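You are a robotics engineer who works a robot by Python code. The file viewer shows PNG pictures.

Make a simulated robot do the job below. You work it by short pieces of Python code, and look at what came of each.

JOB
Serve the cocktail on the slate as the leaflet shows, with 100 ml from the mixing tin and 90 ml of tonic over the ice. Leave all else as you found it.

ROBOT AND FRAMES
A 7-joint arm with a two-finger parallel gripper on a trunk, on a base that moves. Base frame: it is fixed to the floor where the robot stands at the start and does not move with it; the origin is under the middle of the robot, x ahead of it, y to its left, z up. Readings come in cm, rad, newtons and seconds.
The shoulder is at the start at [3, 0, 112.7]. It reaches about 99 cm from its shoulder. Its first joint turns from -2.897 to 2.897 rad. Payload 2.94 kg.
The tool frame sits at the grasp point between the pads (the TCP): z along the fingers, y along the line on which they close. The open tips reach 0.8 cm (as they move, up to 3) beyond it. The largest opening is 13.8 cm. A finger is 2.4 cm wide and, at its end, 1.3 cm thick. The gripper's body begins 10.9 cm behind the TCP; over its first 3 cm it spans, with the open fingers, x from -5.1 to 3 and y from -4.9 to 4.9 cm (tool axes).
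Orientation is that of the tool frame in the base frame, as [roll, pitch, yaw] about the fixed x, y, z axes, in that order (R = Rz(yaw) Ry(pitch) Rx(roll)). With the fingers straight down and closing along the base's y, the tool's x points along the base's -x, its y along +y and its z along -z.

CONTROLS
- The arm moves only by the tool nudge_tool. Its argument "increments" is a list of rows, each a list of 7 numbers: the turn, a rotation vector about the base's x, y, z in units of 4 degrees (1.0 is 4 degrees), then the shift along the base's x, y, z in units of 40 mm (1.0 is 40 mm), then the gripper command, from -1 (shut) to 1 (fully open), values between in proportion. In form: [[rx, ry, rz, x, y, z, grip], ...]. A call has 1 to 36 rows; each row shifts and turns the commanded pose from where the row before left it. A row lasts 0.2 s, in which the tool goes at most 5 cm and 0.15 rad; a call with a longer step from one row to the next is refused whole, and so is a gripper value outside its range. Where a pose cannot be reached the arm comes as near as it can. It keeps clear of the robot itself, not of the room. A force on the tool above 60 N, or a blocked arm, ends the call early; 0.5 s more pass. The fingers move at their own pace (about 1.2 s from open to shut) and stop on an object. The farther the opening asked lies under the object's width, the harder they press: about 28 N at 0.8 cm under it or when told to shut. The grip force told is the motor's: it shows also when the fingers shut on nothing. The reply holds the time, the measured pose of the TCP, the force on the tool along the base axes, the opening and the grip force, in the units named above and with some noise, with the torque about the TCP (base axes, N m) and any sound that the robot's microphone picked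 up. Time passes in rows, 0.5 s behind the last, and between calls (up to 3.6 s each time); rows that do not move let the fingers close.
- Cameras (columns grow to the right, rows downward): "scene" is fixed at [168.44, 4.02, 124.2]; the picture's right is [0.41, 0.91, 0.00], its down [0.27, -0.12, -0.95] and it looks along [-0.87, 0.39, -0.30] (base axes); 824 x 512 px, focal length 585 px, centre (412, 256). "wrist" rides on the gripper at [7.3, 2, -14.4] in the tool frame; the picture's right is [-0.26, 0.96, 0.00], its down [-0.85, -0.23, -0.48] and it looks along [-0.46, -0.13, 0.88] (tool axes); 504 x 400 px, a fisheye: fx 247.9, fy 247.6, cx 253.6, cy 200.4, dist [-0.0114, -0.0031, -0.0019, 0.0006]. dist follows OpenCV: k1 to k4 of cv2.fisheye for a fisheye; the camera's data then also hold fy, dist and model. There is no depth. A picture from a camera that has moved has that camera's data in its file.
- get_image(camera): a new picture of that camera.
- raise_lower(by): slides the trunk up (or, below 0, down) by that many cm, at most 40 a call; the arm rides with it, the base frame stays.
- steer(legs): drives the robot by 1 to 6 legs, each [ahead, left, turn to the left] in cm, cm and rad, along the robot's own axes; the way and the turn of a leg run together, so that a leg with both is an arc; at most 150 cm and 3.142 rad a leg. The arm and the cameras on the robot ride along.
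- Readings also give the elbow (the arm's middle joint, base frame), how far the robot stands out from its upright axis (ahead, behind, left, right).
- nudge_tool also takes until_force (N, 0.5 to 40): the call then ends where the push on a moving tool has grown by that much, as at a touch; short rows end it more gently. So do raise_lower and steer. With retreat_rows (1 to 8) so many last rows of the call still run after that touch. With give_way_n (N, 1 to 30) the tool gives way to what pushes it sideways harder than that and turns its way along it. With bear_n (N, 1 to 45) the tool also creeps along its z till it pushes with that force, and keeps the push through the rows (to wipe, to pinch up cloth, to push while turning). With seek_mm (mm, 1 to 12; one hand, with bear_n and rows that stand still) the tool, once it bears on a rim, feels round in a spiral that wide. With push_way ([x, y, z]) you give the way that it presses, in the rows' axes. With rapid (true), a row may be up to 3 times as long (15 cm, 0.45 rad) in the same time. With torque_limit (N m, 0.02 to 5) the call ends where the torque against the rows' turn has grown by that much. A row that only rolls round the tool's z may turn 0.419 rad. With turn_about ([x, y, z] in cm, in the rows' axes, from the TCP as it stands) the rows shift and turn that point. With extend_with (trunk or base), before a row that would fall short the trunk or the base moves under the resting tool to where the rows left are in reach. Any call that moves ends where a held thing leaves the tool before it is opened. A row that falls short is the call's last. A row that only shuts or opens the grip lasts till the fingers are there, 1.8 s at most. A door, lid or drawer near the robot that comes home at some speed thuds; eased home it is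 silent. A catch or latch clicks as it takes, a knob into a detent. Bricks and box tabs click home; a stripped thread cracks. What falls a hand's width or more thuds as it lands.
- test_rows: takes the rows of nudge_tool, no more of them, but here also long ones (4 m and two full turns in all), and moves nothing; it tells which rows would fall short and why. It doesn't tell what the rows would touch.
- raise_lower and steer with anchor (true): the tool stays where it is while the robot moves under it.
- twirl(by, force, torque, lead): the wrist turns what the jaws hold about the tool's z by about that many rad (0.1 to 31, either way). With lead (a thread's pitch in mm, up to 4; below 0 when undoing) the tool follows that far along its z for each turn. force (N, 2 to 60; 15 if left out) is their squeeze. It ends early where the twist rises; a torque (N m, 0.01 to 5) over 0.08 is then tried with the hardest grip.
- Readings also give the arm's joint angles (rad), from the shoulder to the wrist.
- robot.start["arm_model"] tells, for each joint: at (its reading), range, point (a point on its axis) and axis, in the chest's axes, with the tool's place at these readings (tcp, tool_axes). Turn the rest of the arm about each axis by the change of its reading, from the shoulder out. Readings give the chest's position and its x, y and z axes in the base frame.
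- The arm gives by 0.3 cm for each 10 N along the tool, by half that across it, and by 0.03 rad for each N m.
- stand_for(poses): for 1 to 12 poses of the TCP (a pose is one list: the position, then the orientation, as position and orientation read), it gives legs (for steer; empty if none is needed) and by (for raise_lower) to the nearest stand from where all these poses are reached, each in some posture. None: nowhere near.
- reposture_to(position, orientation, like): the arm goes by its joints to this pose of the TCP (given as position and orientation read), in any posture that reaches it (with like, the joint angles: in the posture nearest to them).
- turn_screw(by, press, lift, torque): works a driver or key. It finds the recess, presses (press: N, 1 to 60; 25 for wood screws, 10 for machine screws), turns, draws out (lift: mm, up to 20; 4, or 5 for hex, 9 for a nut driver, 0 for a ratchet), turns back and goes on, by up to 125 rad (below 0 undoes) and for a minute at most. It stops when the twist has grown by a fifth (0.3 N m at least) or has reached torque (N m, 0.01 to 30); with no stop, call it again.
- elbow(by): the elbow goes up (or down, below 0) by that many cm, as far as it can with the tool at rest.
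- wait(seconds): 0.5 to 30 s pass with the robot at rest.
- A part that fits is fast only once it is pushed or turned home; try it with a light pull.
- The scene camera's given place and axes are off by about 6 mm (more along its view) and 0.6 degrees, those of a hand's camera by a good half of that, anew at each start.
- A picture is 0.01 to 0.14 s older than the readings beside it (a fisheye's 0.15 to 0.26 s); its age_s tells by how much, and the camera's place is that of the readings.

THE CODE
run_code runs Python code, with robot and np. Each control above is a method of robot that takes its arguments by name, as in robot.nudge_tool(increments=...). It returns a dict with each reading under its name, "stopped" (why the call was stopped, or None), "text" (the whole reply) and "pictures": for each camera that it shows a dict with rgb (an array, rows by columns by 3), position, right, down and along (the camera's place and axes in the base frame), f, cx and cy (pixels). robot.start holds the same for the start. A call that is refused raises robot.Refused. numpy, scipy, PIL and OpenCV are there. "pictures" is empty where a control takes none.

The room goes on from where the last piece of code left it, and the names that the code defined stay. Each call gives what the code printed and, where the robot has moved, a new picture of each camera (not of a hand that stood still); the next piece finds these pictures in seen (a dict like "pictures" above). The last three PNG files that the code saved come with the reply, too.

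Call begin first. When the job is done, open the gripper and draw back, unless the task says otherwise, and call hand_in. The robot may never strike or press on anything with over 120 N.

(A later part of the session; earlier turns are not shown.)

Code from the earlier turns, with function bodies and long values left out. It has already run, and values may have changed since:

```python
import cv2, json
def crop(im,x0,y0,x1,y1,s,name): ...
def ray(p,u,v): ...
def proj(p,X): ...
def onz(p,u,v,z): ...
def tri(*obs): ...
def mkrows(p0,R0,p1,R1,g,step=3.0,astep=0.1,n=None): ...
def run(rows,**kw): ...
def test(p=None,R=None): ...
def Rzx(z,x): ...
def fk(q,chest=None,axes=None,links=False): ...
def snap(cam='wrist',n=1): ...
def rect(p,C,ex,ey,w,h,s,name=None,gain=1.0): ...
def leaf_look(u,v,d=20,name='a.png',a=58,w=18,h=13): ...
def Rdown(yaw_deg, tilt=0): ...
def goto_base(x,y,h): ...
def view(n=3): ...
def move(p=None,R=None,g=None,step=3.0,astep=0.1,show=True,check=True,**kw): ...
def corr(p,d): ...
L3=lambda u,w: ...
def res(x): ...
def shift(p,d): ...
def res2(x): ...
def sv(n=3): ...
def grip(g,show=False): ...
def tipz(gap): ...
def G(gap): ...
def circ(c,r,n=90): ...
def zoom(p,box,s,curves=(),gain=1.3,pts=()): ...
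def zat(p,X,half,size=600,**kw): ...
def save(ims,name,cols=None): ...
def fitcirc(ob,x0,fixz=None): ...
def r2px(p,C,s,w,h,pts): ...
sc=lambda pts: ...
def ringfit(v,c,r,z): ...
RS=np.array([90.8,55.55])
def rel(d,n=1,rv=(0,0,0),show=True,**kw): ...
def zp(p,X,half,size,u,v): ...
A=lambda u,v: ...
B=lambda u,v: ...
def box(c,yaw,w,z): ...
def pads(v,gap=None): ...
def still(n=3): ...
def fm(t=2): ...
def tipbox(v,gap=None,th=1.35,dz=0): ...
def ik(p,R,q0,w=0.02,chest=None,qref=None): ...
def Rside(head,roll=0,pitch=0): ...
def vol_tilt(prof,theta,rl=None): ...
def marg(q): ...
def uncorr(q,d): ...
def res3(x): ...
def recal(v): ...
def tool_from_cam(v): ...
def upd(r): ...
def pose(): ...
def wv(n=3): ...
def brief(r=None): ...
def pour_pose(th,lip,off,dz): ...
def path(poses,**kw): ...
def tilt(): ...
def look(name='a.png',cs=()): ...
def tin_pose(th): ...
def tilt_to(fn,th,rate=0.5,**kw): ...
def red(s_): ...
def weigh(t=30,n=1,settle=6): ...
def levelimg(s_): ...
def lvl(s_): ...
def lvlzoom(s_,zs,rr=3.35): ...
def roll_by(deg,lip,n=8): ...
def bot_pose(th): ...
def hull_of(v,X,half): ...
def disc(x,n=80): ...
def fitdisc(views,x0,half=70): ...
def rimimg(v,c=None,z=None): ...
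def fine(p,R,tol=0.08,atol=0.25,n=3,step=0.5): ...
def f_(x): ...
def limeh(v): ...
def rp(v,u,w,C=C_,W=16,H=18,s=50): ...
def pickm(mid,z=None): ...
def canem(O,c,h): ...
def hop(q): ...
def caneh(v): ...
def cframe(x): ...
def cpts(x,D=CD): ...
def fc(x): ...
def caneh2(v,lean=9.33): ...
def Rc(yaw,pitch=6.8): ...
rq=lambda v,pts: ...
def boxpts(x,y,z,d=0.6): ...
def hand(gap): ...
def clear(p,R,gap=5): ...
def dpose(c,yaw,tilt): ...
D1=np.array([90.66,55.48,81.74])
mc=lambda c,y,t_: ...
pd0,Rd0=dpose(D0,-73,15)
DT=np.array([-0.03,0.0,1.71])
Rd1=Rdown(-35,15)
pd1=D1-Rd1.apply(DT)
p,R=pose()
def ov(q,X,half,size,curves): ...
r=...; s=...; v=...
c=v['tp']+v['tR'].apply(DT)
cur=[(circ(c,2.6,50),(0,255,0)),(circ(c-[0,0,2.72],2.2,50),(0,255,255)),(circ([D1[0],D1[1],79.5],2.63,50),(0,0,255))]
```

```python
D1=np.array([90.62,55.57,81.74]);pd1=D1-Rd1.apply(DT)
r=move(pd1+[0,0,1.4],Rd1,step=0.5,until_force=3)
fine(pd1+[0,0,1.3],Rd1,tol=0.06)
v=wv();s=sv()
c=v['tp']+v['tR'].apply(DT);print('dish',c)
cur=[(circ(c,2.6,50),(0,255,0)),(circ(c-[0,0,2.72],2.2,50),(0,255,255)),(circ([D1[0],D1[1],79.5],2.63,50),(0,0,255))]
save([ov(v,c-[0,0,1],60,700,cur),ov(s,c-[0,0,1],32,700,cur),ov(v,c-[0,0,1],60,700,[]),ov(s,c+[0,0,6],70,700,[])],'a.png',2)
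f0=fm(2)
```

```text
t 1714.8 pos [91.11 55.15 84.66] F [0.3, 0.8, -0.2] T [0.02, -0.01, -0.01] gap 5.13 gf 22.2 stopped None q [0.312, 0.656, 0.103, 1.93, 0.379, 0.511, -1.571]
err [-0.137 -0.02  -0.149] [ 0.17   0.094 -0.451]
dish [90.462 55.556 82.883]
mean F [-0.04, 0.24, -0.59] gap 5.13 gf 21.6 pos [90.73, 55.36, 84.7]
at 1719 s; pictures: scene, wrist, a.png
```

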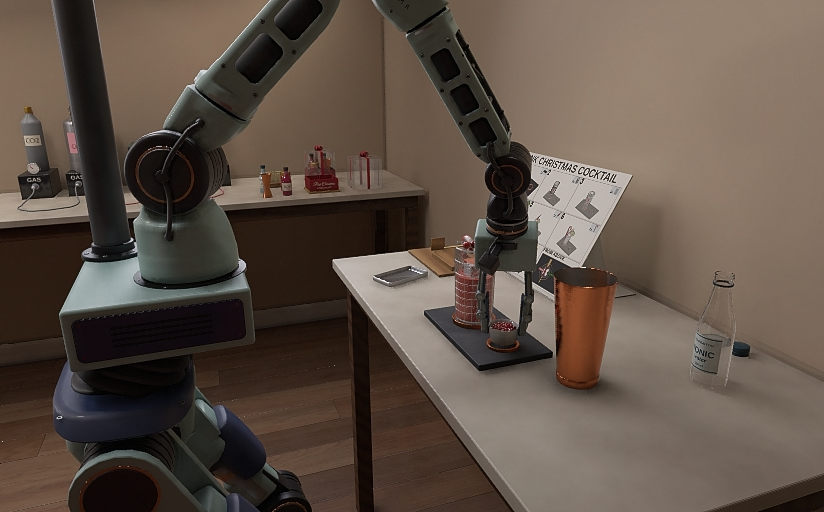

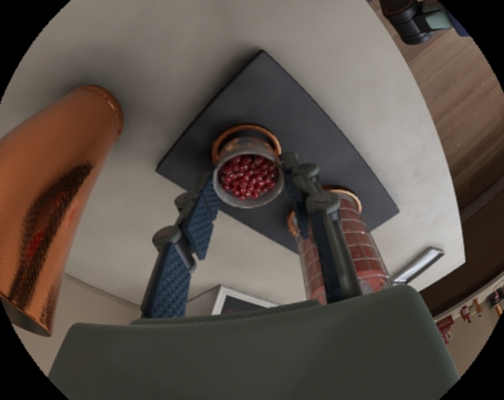

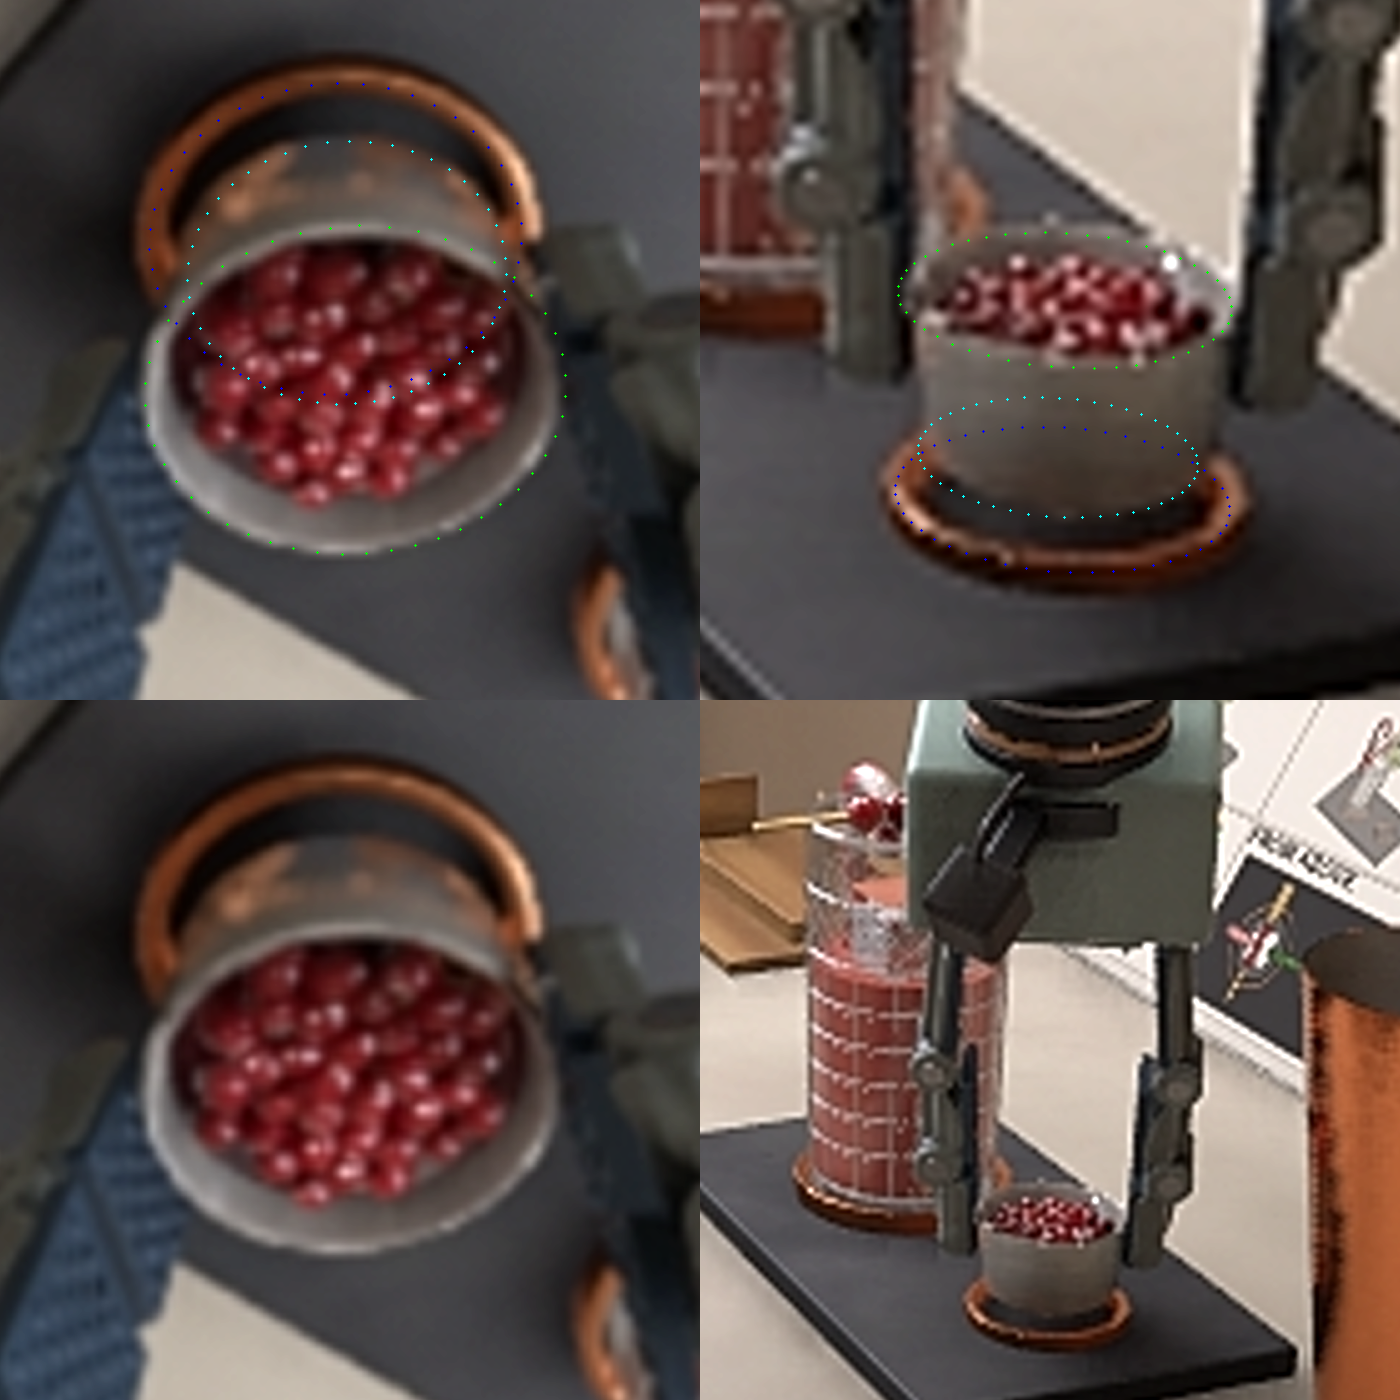

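```python
def dc():
    p,R=pose();return p+R.apply(DT)
rel([0.14,0.0,-0.2],2,show=False);print(dc())
for i in range(8):
    c=dc();e=np.clip((D1-c)[:2]*0.6,-0.08,0.08)
    rel([e[0],e[1],-0.2],1,show=False);f=fm(1);print(dc())
    if f[2]>0.5 or np.hypot(*f[:2])>1.2: break
v=wv();s=sv()
c=v['tp']+v['tR'].apply(DT);print('dish',c)
save([ov(v,c-[0,0,1],60,700,[]),ov(s,c-[0,0,1],32,700,[])],'a.png',2)
```

```text
[90.466 55.751 82.85 ]
mean F [-0.06, 0.11, -0.55] gap 5.13 gf 22.6 pos [90.89, 55.29, 84.43]
[90.628 55.571 82.553]
mean F [-0.07, -0.13, -0.36] gap 5.13 gf 22.0 pos [90.98, 55.38, 84.08]
[90.652 55.645 82.383]
mean F [0.29, -0.11, -0.58] gap 5.13 gf 22.0 pos [90.96, 55.45, 83.94]
[90.614 55.544 82.24 ]
mean F [-0.05, -0.26, -0.71] gap 5.13 gf 21.6 pos [90.92, 55.38, 83.67]
[90.553 55.534 82.064]
mean F [-0.37, -0.94, 1.82] gap 5.13 gf 22.3 pos [90.92, 55.4, 83.62]
[90.551 55.552 82.004]
dish [90.554 55.553 82.003]
at 1728 s; pictures: scene, wrist, a.png
```

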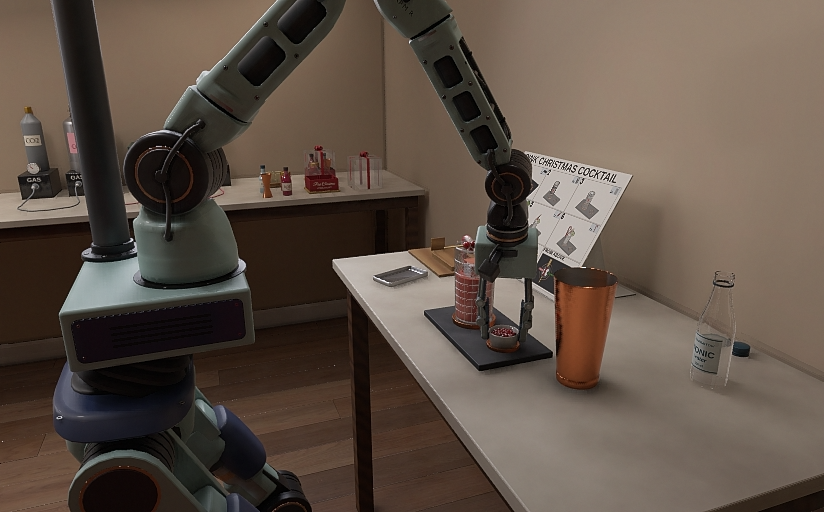

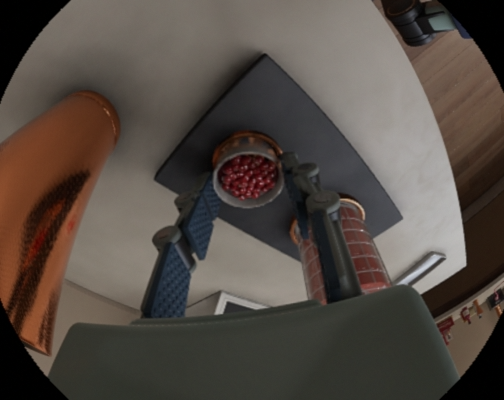

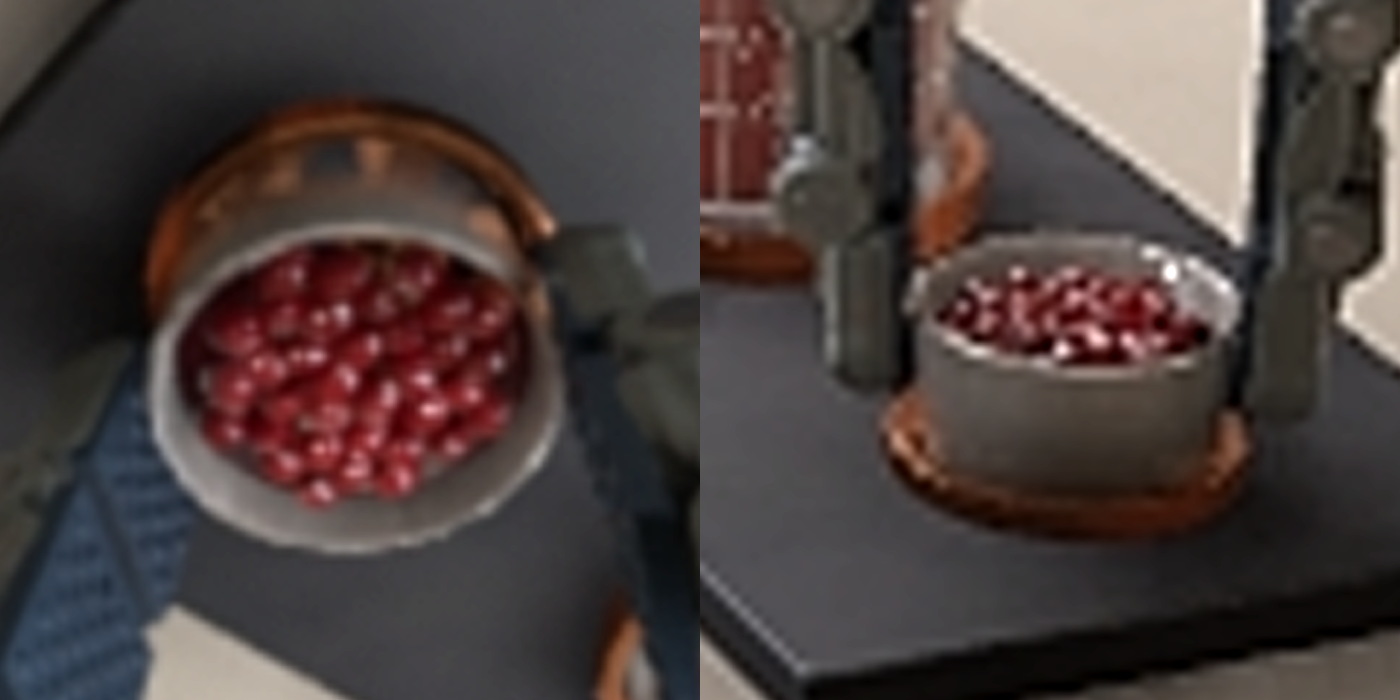

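```python
rel([-0.03,-0.12,0.0],1,show=False);f=fm(1.5);print(dc())
for i in range(4):
    if f[2]>1.0 and np.hypot(*f[:2])<0.25*f[2]: break
    e=np.clip(f[:2]*0.08,-0.08,0.08)
    rel([e[0],e[1],-0.1 if f[2]<1.5 else 0],1,show=False);f=fm(1.5);print(dc())
v=wv();s=sv()
c=v['tp']+v['tR'].apply(DT);print('dish',c)
save([ov(v,c-[0,0,1],60,700,[]),ov(s,c-[0,0,1],32,700,[])],'a.png',2)
```

```text
mean F [-0.89, 1.88, 2.72] gap 5.13 gf 21.6 pos [90.96, 55.34, 83.62]
[90.652 55.453 82.021]
mean F [0.61, -0.03, 2.9] gap 5.13 gf 21.9 pos [90.95, 55.35, 83.62]
[90.622 55.499 82.051]
dish [90.621 55.5   82.052]
at 1732 s; pictures: scene, wrist, a.png
```

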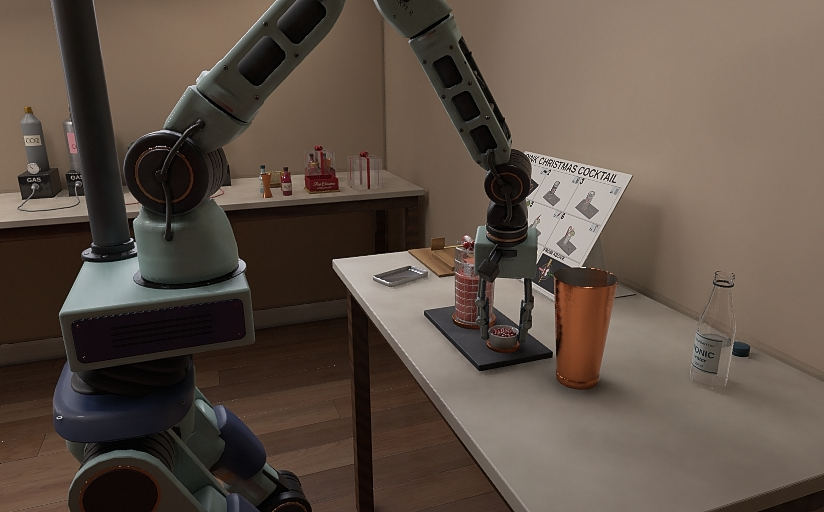

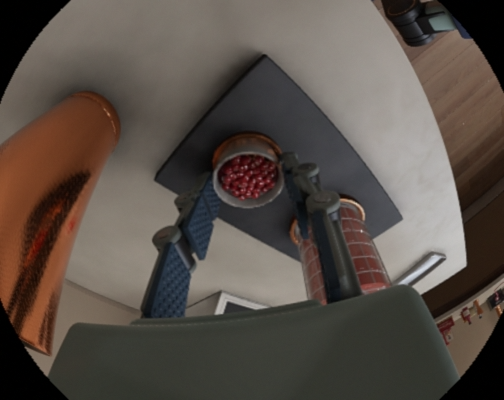

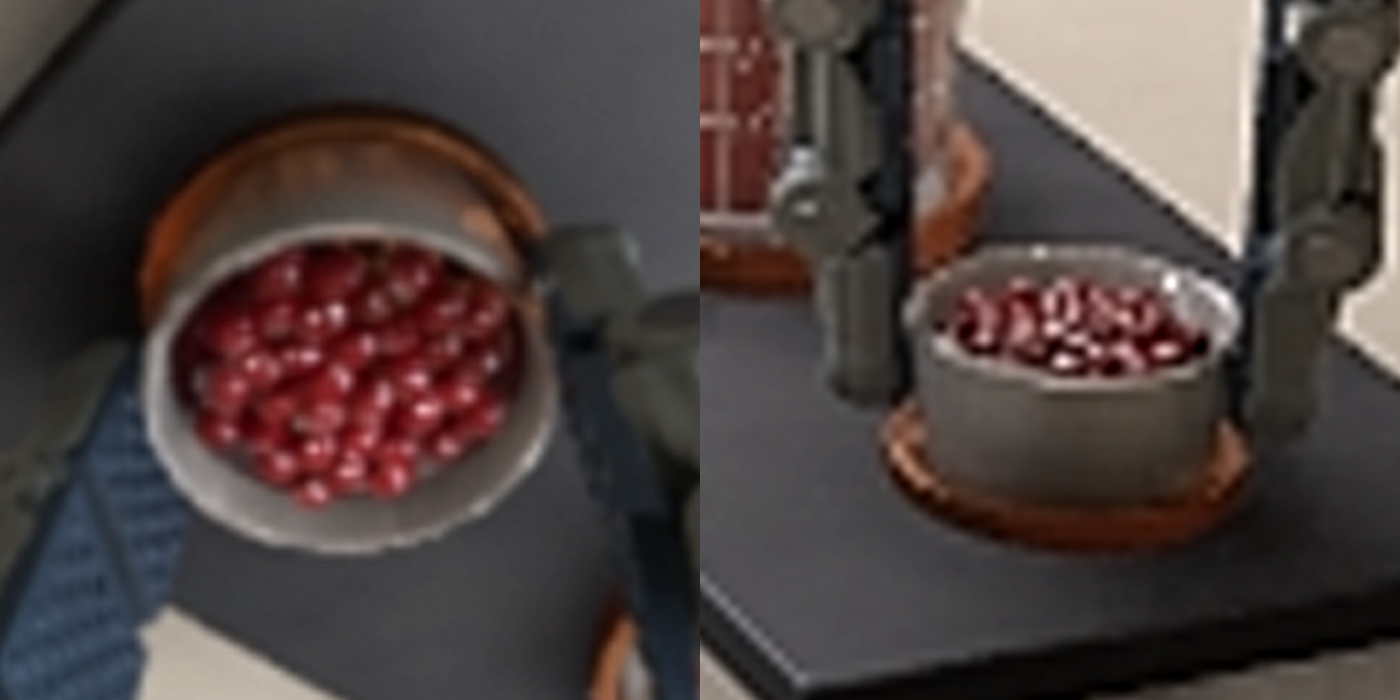

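```python
rel([0.03,0,0.05],1,show=False)
grip(G(5.6));still(2);fm(0.7)
grip(G(6.4));still(2);fm(1)
v=wv();s=sv()
c=np.array([90.62,55.55,81.74])
cur=[(circ(c,2.6,50),(0,255,0)),(circ([D1[0],D1[1],79.5],2.63,50),(0,0,255))]
save([ov(v,c-[0,0,1],60,700,cur),ov(s,c-[0,0,1],32,700,cur)],'a.png',2)
```

```text
mean F [-0.2, -0.21, -0.2] gap 5.57 gf 0.0 pos [91.0, 55.35, 83.75]
mean F [-0.17, -0.28, 0.11] gap 6.35 gf 0.1 pos [91.0, 55.35, 83.75]
at 1737 s; pictures: scene, wrist, a.png
```

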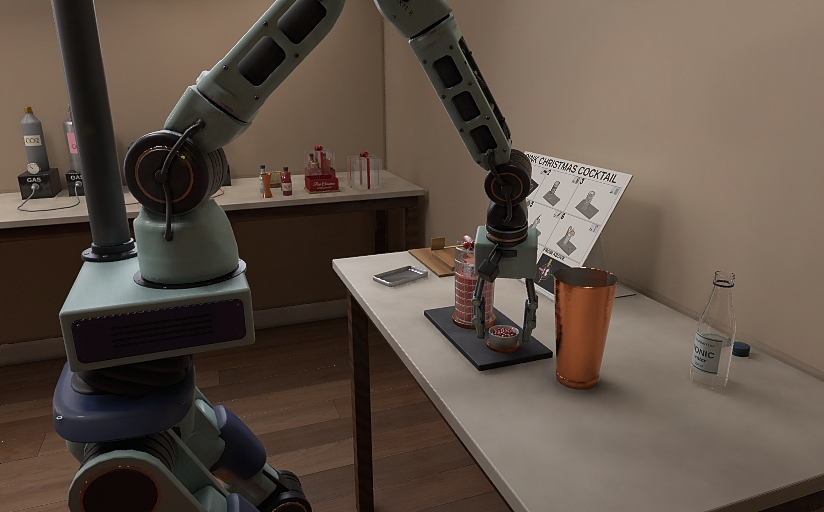

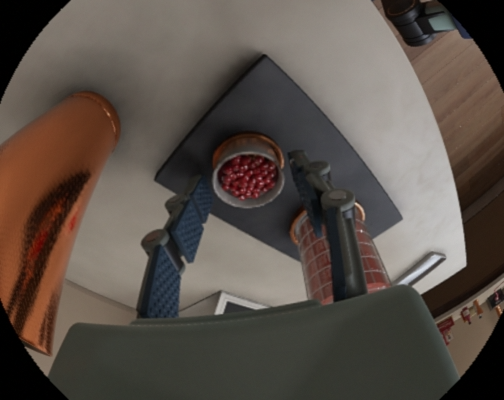

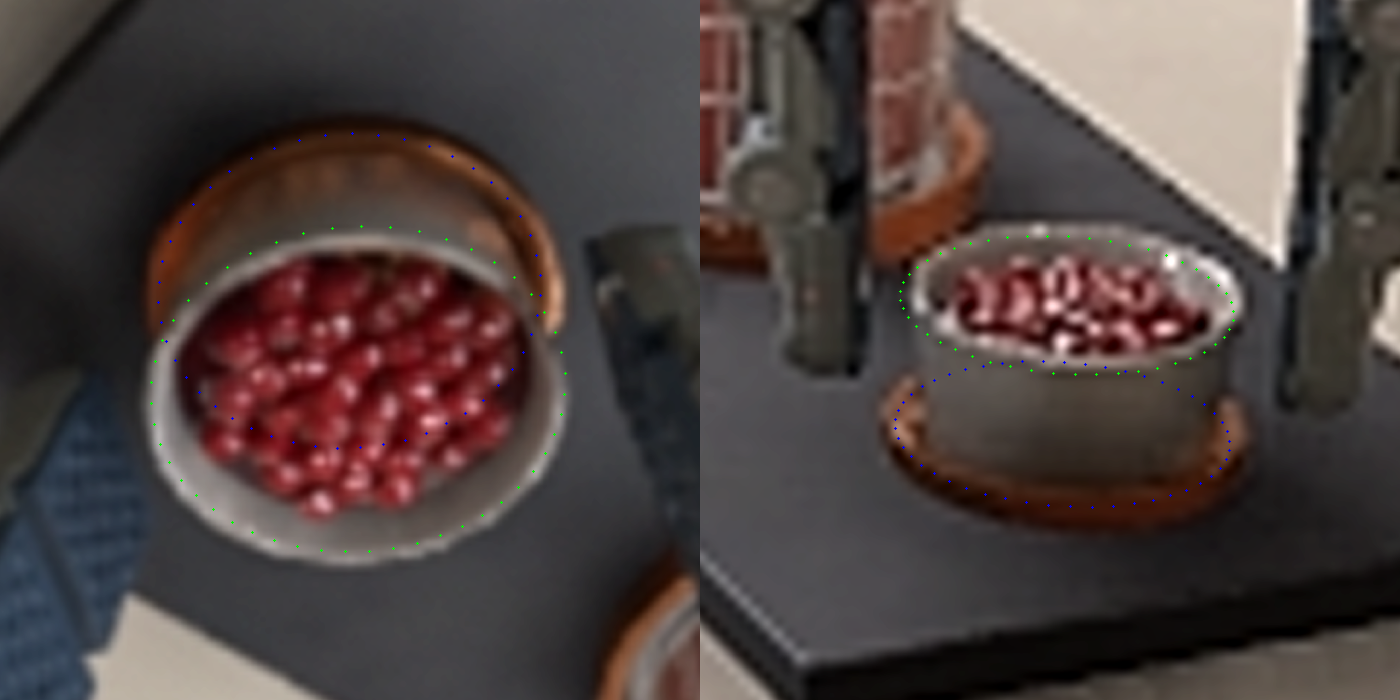

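```python
p,R=pose()
r=move(p+[0.2,0,4],Rd1,step=0.6,until_force=4)
if not r['stopped']:
    r=move([p[0]+0.5,p[1],106],Rd1,step=1.2,until_force=4)
v=wv();s=sv()
c=np.array([90.62,55.55,81.9])
save([v['rgb'],ov(s,[85,56,87],70,700,[])],'a.png',2)
```

```text
t 1738.8 pos [91.19 55.15 87.47] F [-0.7, 0.1, 0.5] T [0.0, -0.01, 0.0] gap 6.35 gf 0.1 stopped None q [0.311, 0.593, 0.099, 1.934, 0.36, 0.559, -1.541]
t 1746.6 pos [ 91.59  55.22 106.12] F [0.4, -0.4, -0.3] T [-0.01, -0.01, -0.01] gap 6.35 gf 0.1 stopped None q [0.29, 0.29, 0.063, 1.772, 0.265, 1.009, -1.375]
at 1747 s; pictures: scene, wrist, a.png
```

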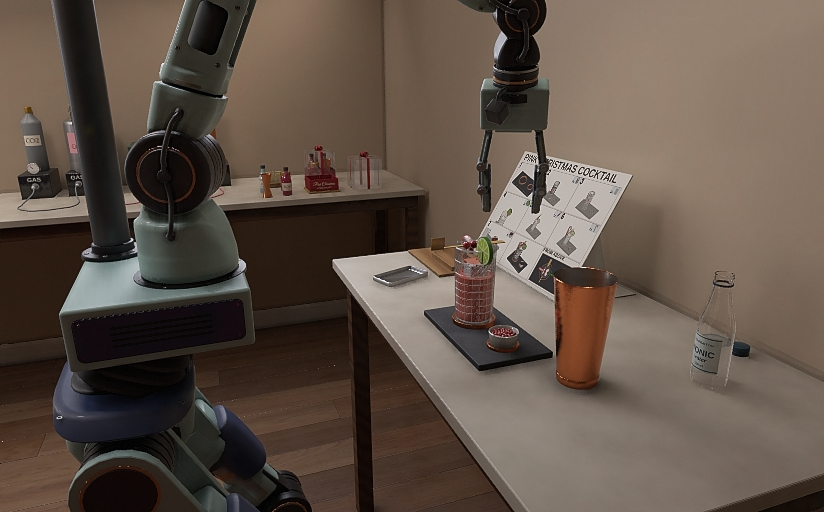

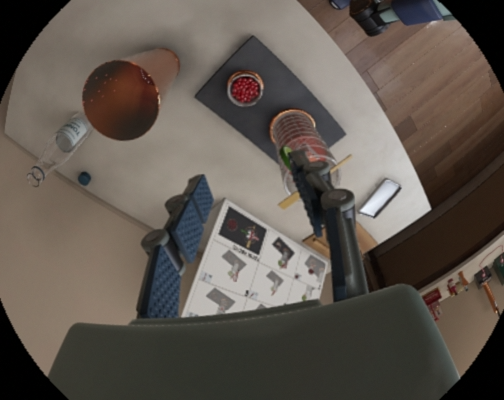

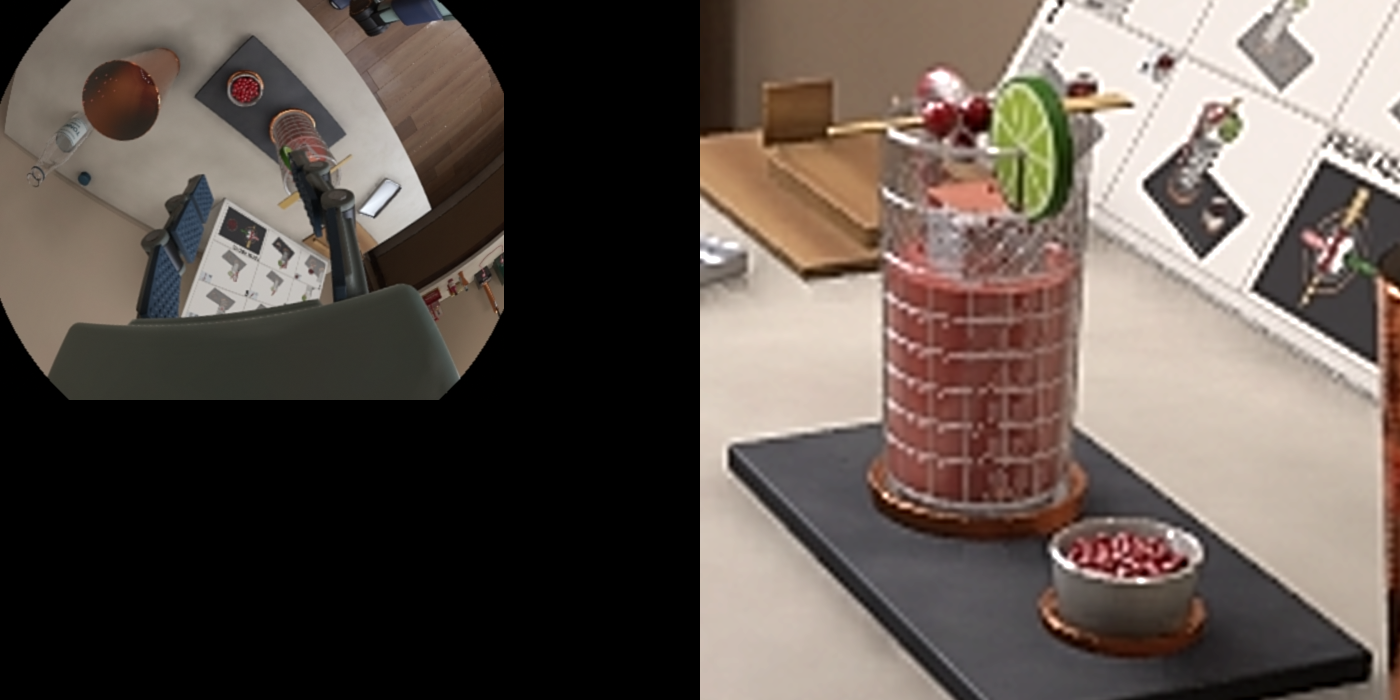

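```python
p,R=pose()
move([90,58,110],Rd1,step=2)
grip(1.0)
Rv=Rdown(-88,15)
move([88,63,108],Rv,step=2,astep=0.08)
v=wv();print(v['position'])
top=rect(v,[86,56,82],[1,0,0],[0,1,0],32,22,30)
top2=rect(v,[84,56,94.1],[1,0,0],[0,1,0],32,22,30)
save([top,top2],'a.png',2)
save([zat(v,[90.6,55.55,81],32,700),zat(v,[79.35,56.35,94],75,700)],'b.png',2)
```

```text
t 1748.1 pos [ 89.97  57.99 109.85] F [-1.0, 0.0, -0.8] T [-0.02, 0.01, -0.01] gap 6.35 gf 0.1 stopped None q [0.251, 0.318, 0.075, 1.623, 0.248, 1.115, -1.292]
t 1752.0 pos [ 87.98  63.04 108.04] F [-0.1, -0.1, -0.5] T [0.07, 0.02, -0.02] gap 13.82 gf 0.1 stopped None q [-0.042, 0.354, -0.098, 1.62, 0.089, 0.913, -0.18]
[ 86.117  52.491 120.264]
at 1753 s; pictures: scene, wrist, a.png, b.png
```

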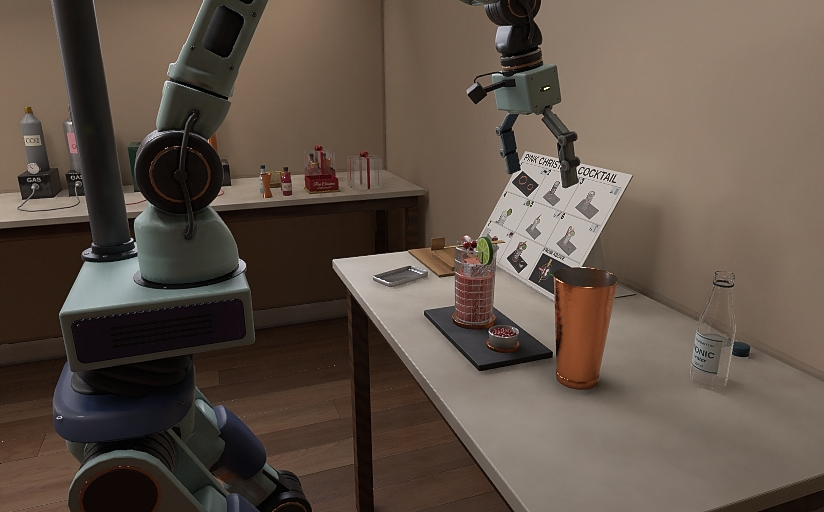

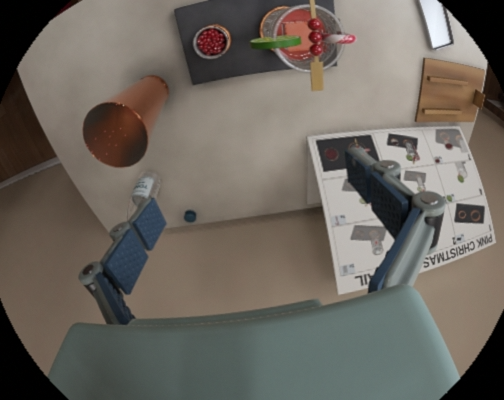

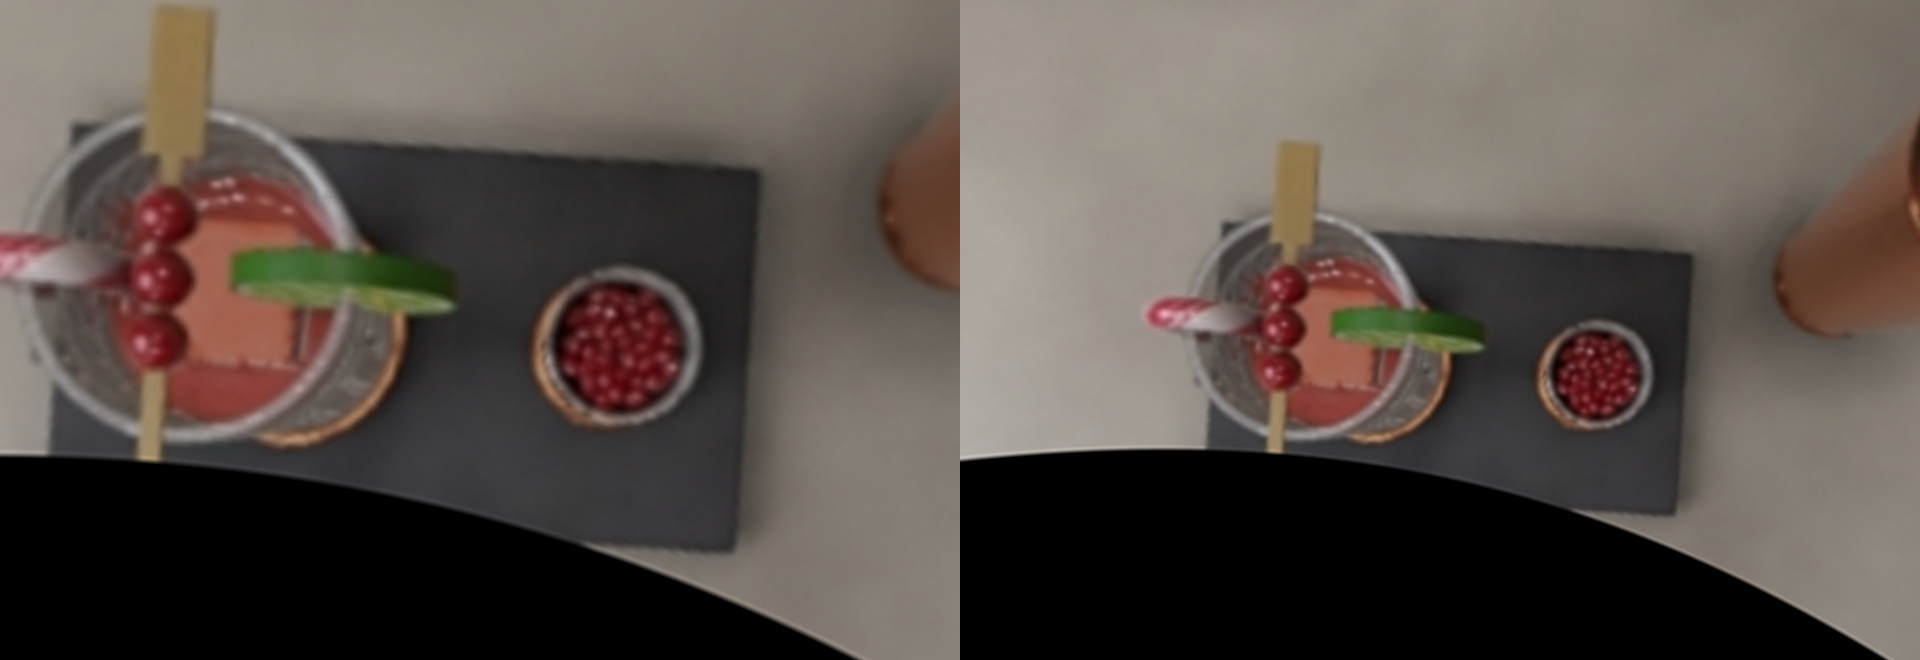

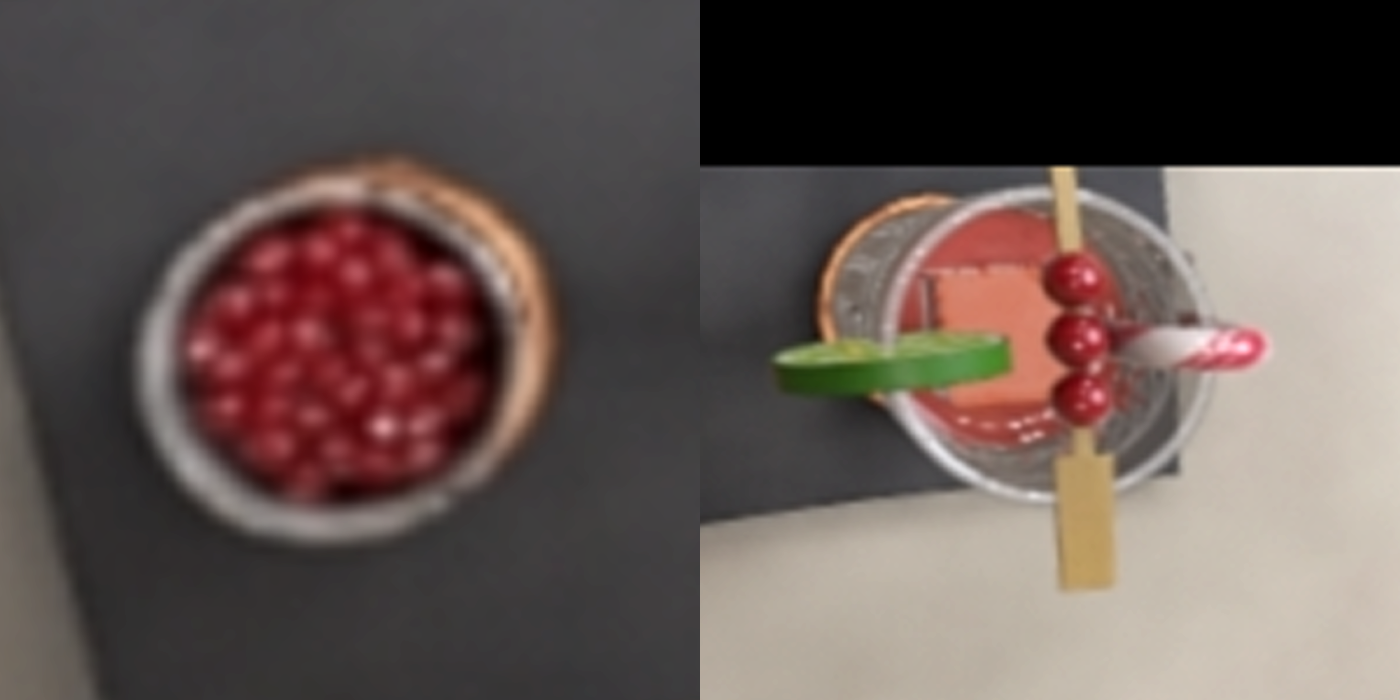

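```python
move([88,52,114],Rv,step=2)
move([88,40,115],Rdown(-88,25),step=2,astep=0.06)
s0=sv()
r=upd(robot.wait(seconds=8));print(r['text'][:600])
v=wv();s=sv()
d=np.abs(s['rgb'].astype(float)-s0['rgb'].astype(float)).mean(2)
print('max diff on serving',cv2.blur(d,(3,3))[225:375,420:560].max())
save([zat(v,[84,56,86],70,800),zat(s,[84,56,87],75,800)],'a.png',2)
save([zoom(s,(360,130,780,410),4)],'b.png')
```

```text
t 1754.4 pos [ 87.93  51.9  114.  ] F [-0.1, 0.2, -0.3] T [-0.03, -0.02, 0.02] gap 13.82 gf 0.1 stopped None q [-0.049, 0.009, -0.106, 1.892, 0.047, 0.981, -0.159]
t 1756.1 pos [ 87.98  40.13 115.04] F [-0.4, -0.1, -0.4] T [-0.01, -0.01, -0.02] gap 13.82 gf 0.0 stopped None q [-0.061, -0.466, -0.143, 2.316, 0.01, 0.848, -0.169]
time: 1764.1
position: [87.93, 40.15, 115.12]
orientation: [3.139, 0.441, -1.536]
ft_force: [0.3, -0.2, 0.8]
mean force: [-0.1, 0.0, 0.0]
torque: [-0.01, -0.05, 0.01]
finger_gap: 13.82
gripper_force: 0.0
joint angles: [-0.061, -0.463, -0.143, 2.313, 0.01, 0.852, -0.169]
elbow: [84.81, -6.01, 146.01]
trunk travel left (down, up): [-34.5, 10.9]
robot x, y, heading: [83.6, 4.21, 1.521]
stands out: [38.2, 28.3, 29.1, 28.3]
chest position: [84.04, 4.18, 112.46]
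chest axes: [[0.0491, 0.9988, 0.0], [-0.9988, 0.0491, 0.0], [0.0, 0.0, 1.0]]
max diff on serving 3.25925925925926
at 1765 s; pictures: scene, wrist, a.png, b.png
```

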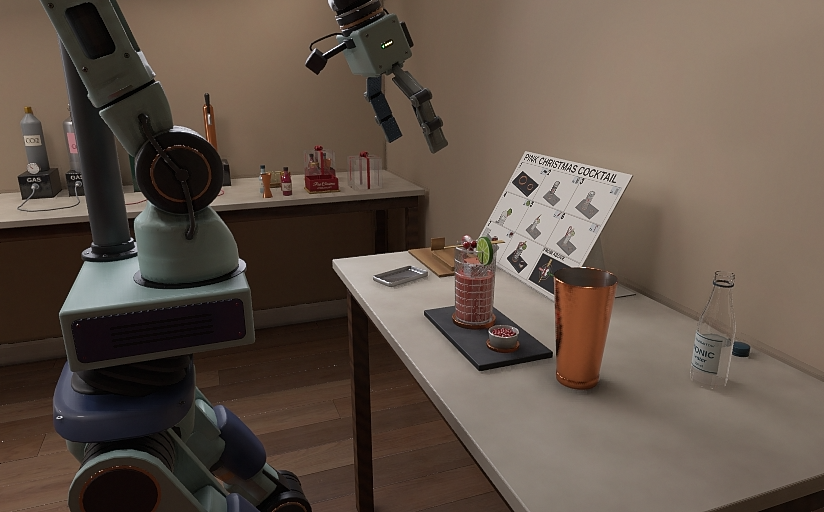

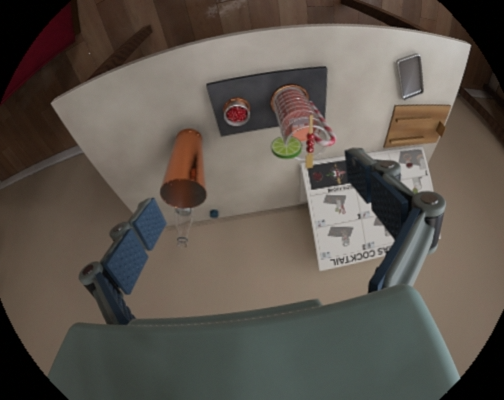

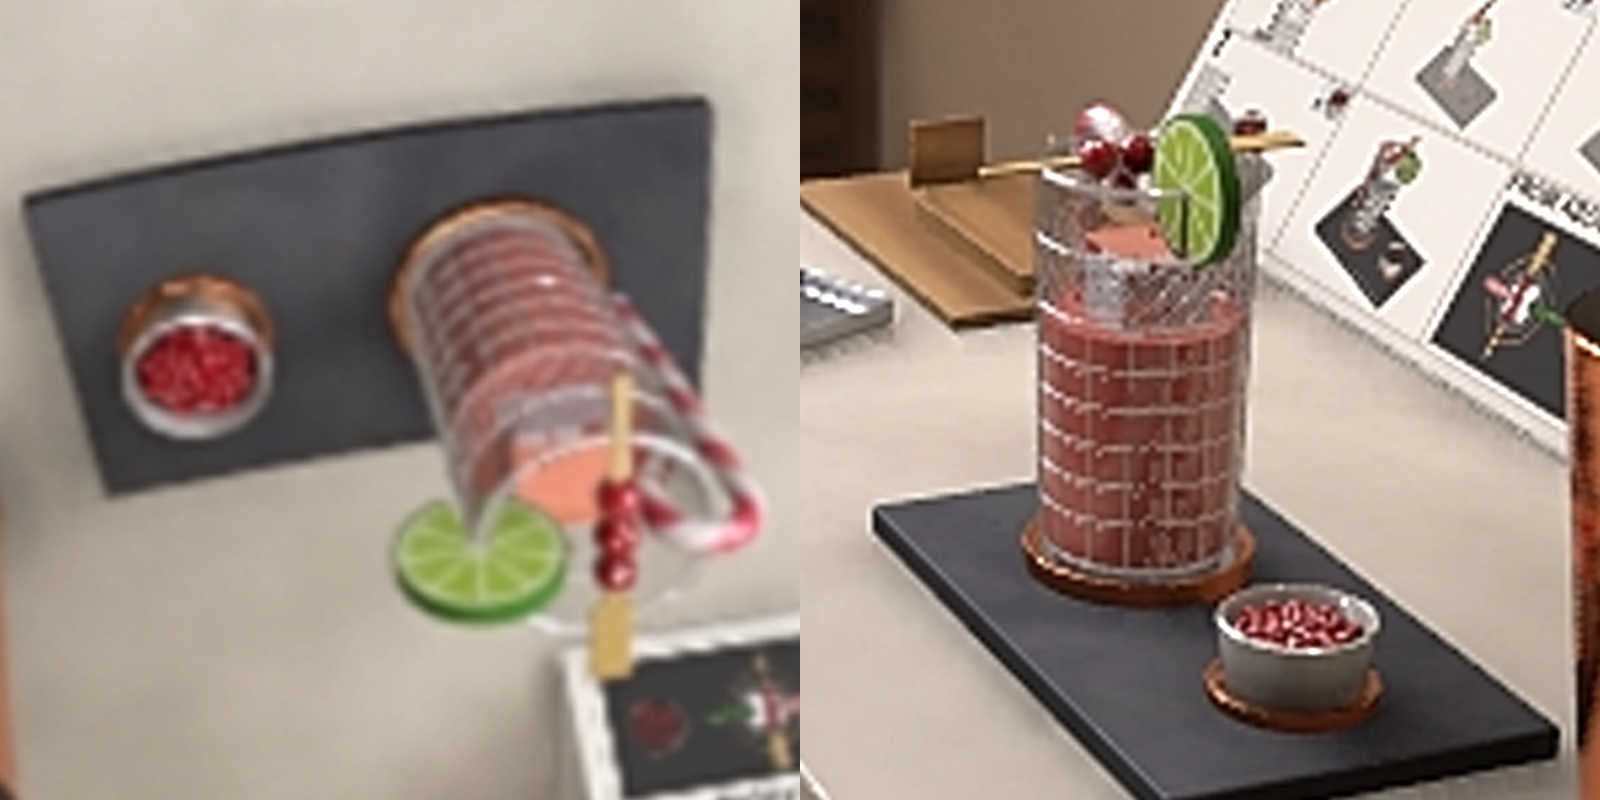

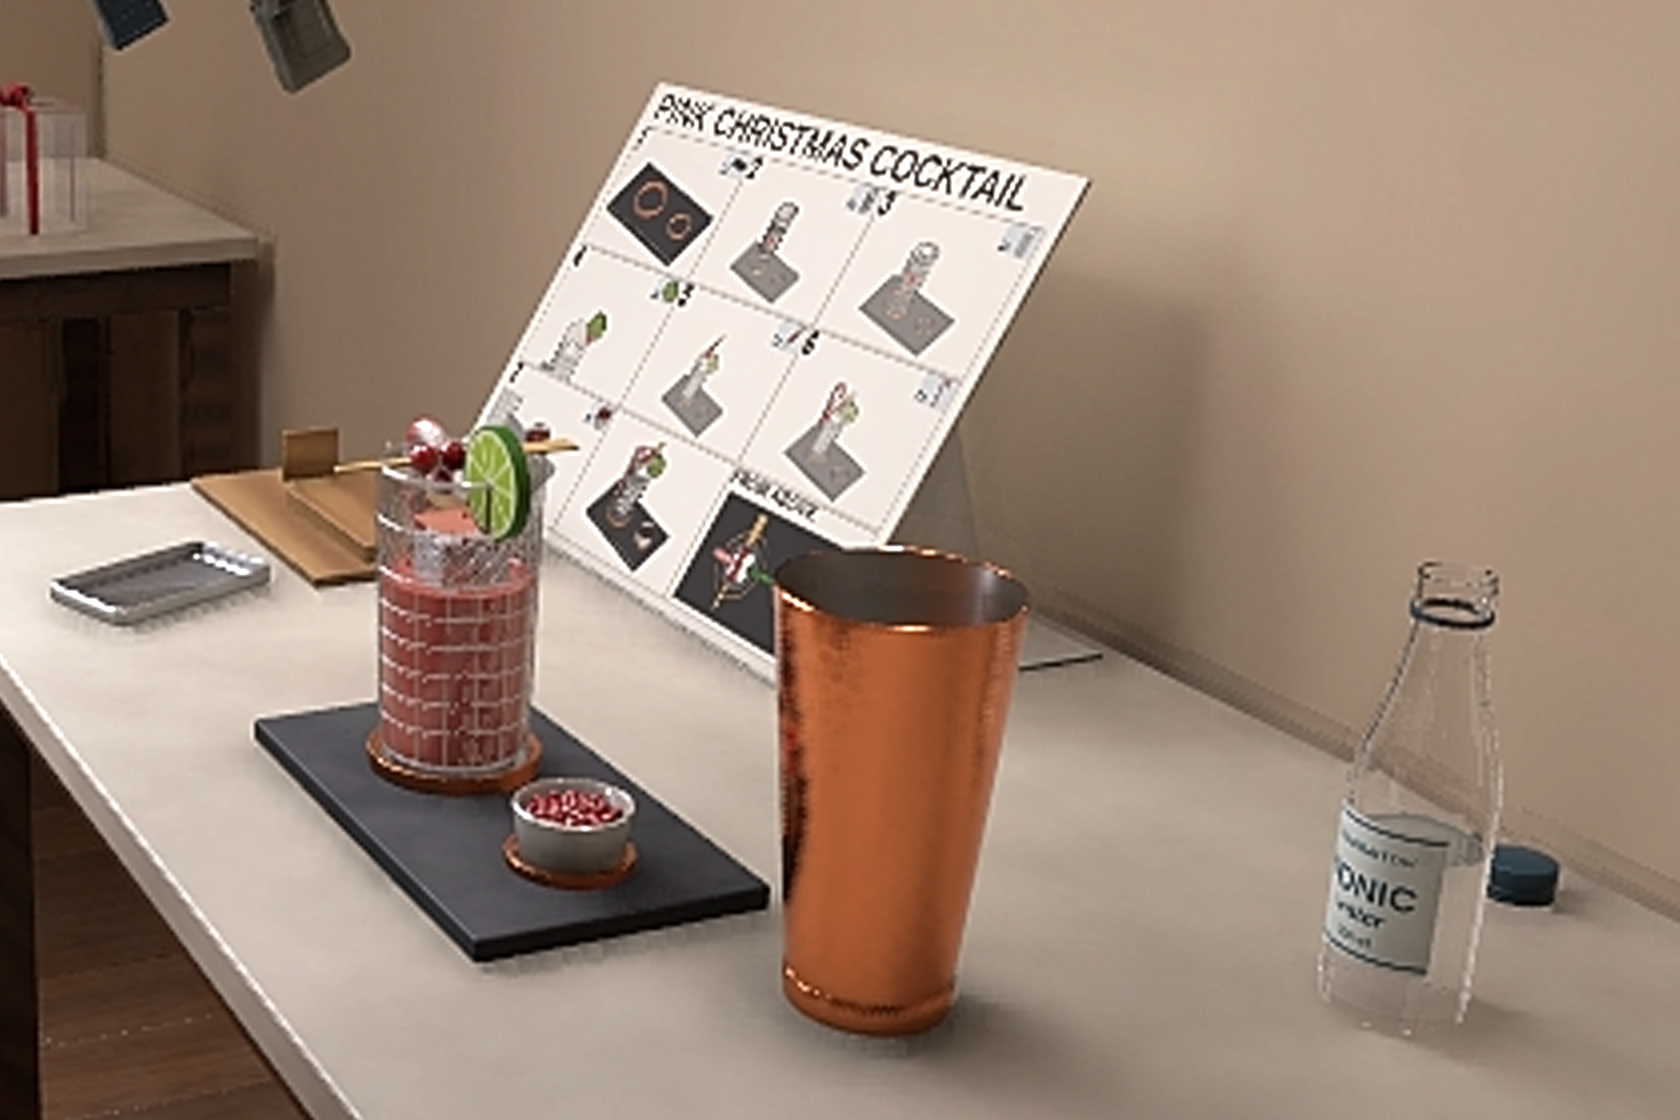

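```python
st=robot.start['pictures']['scene']
save([zoom(st,(320,130,780,410),2),zoom(s,(320,130,780,410),2)],'a.png',2)
```

```text
at 1765 s; pictures: a.png
```

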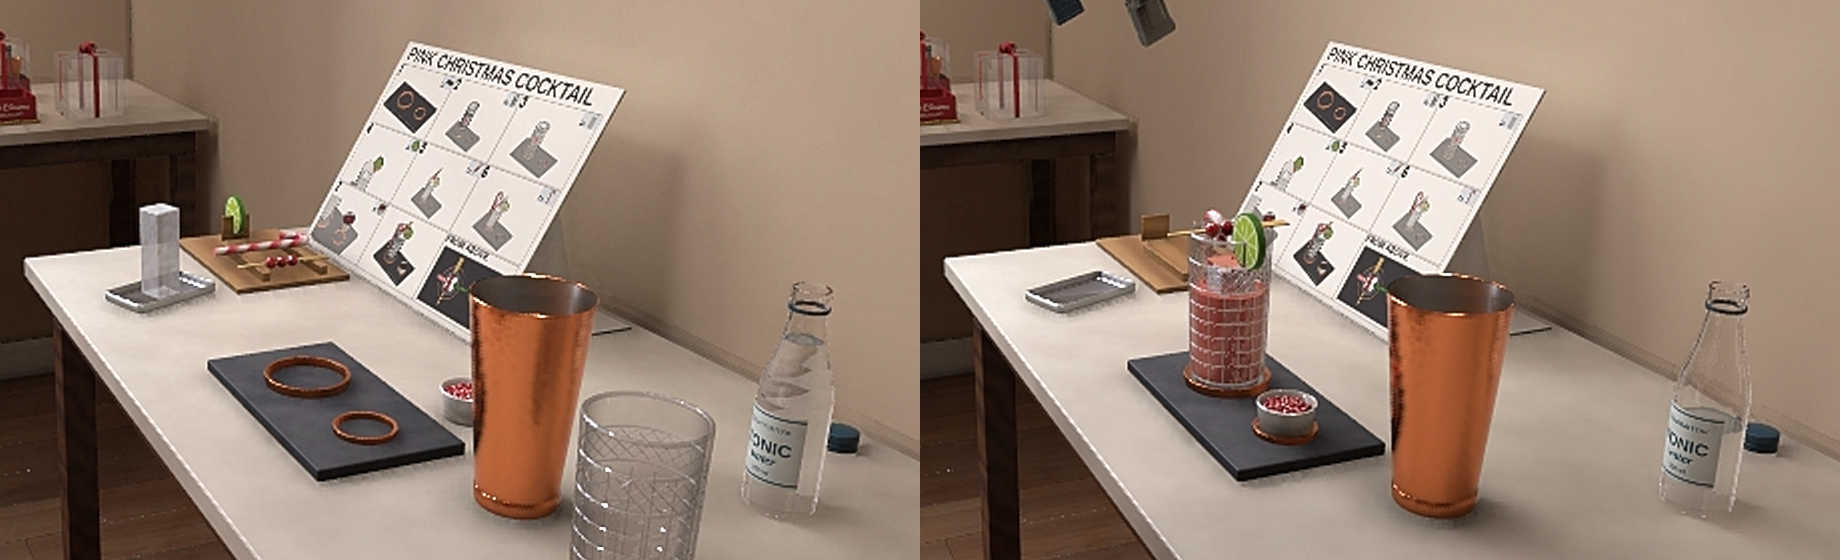

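Request:
hand_in()

```text
Handed in.
```

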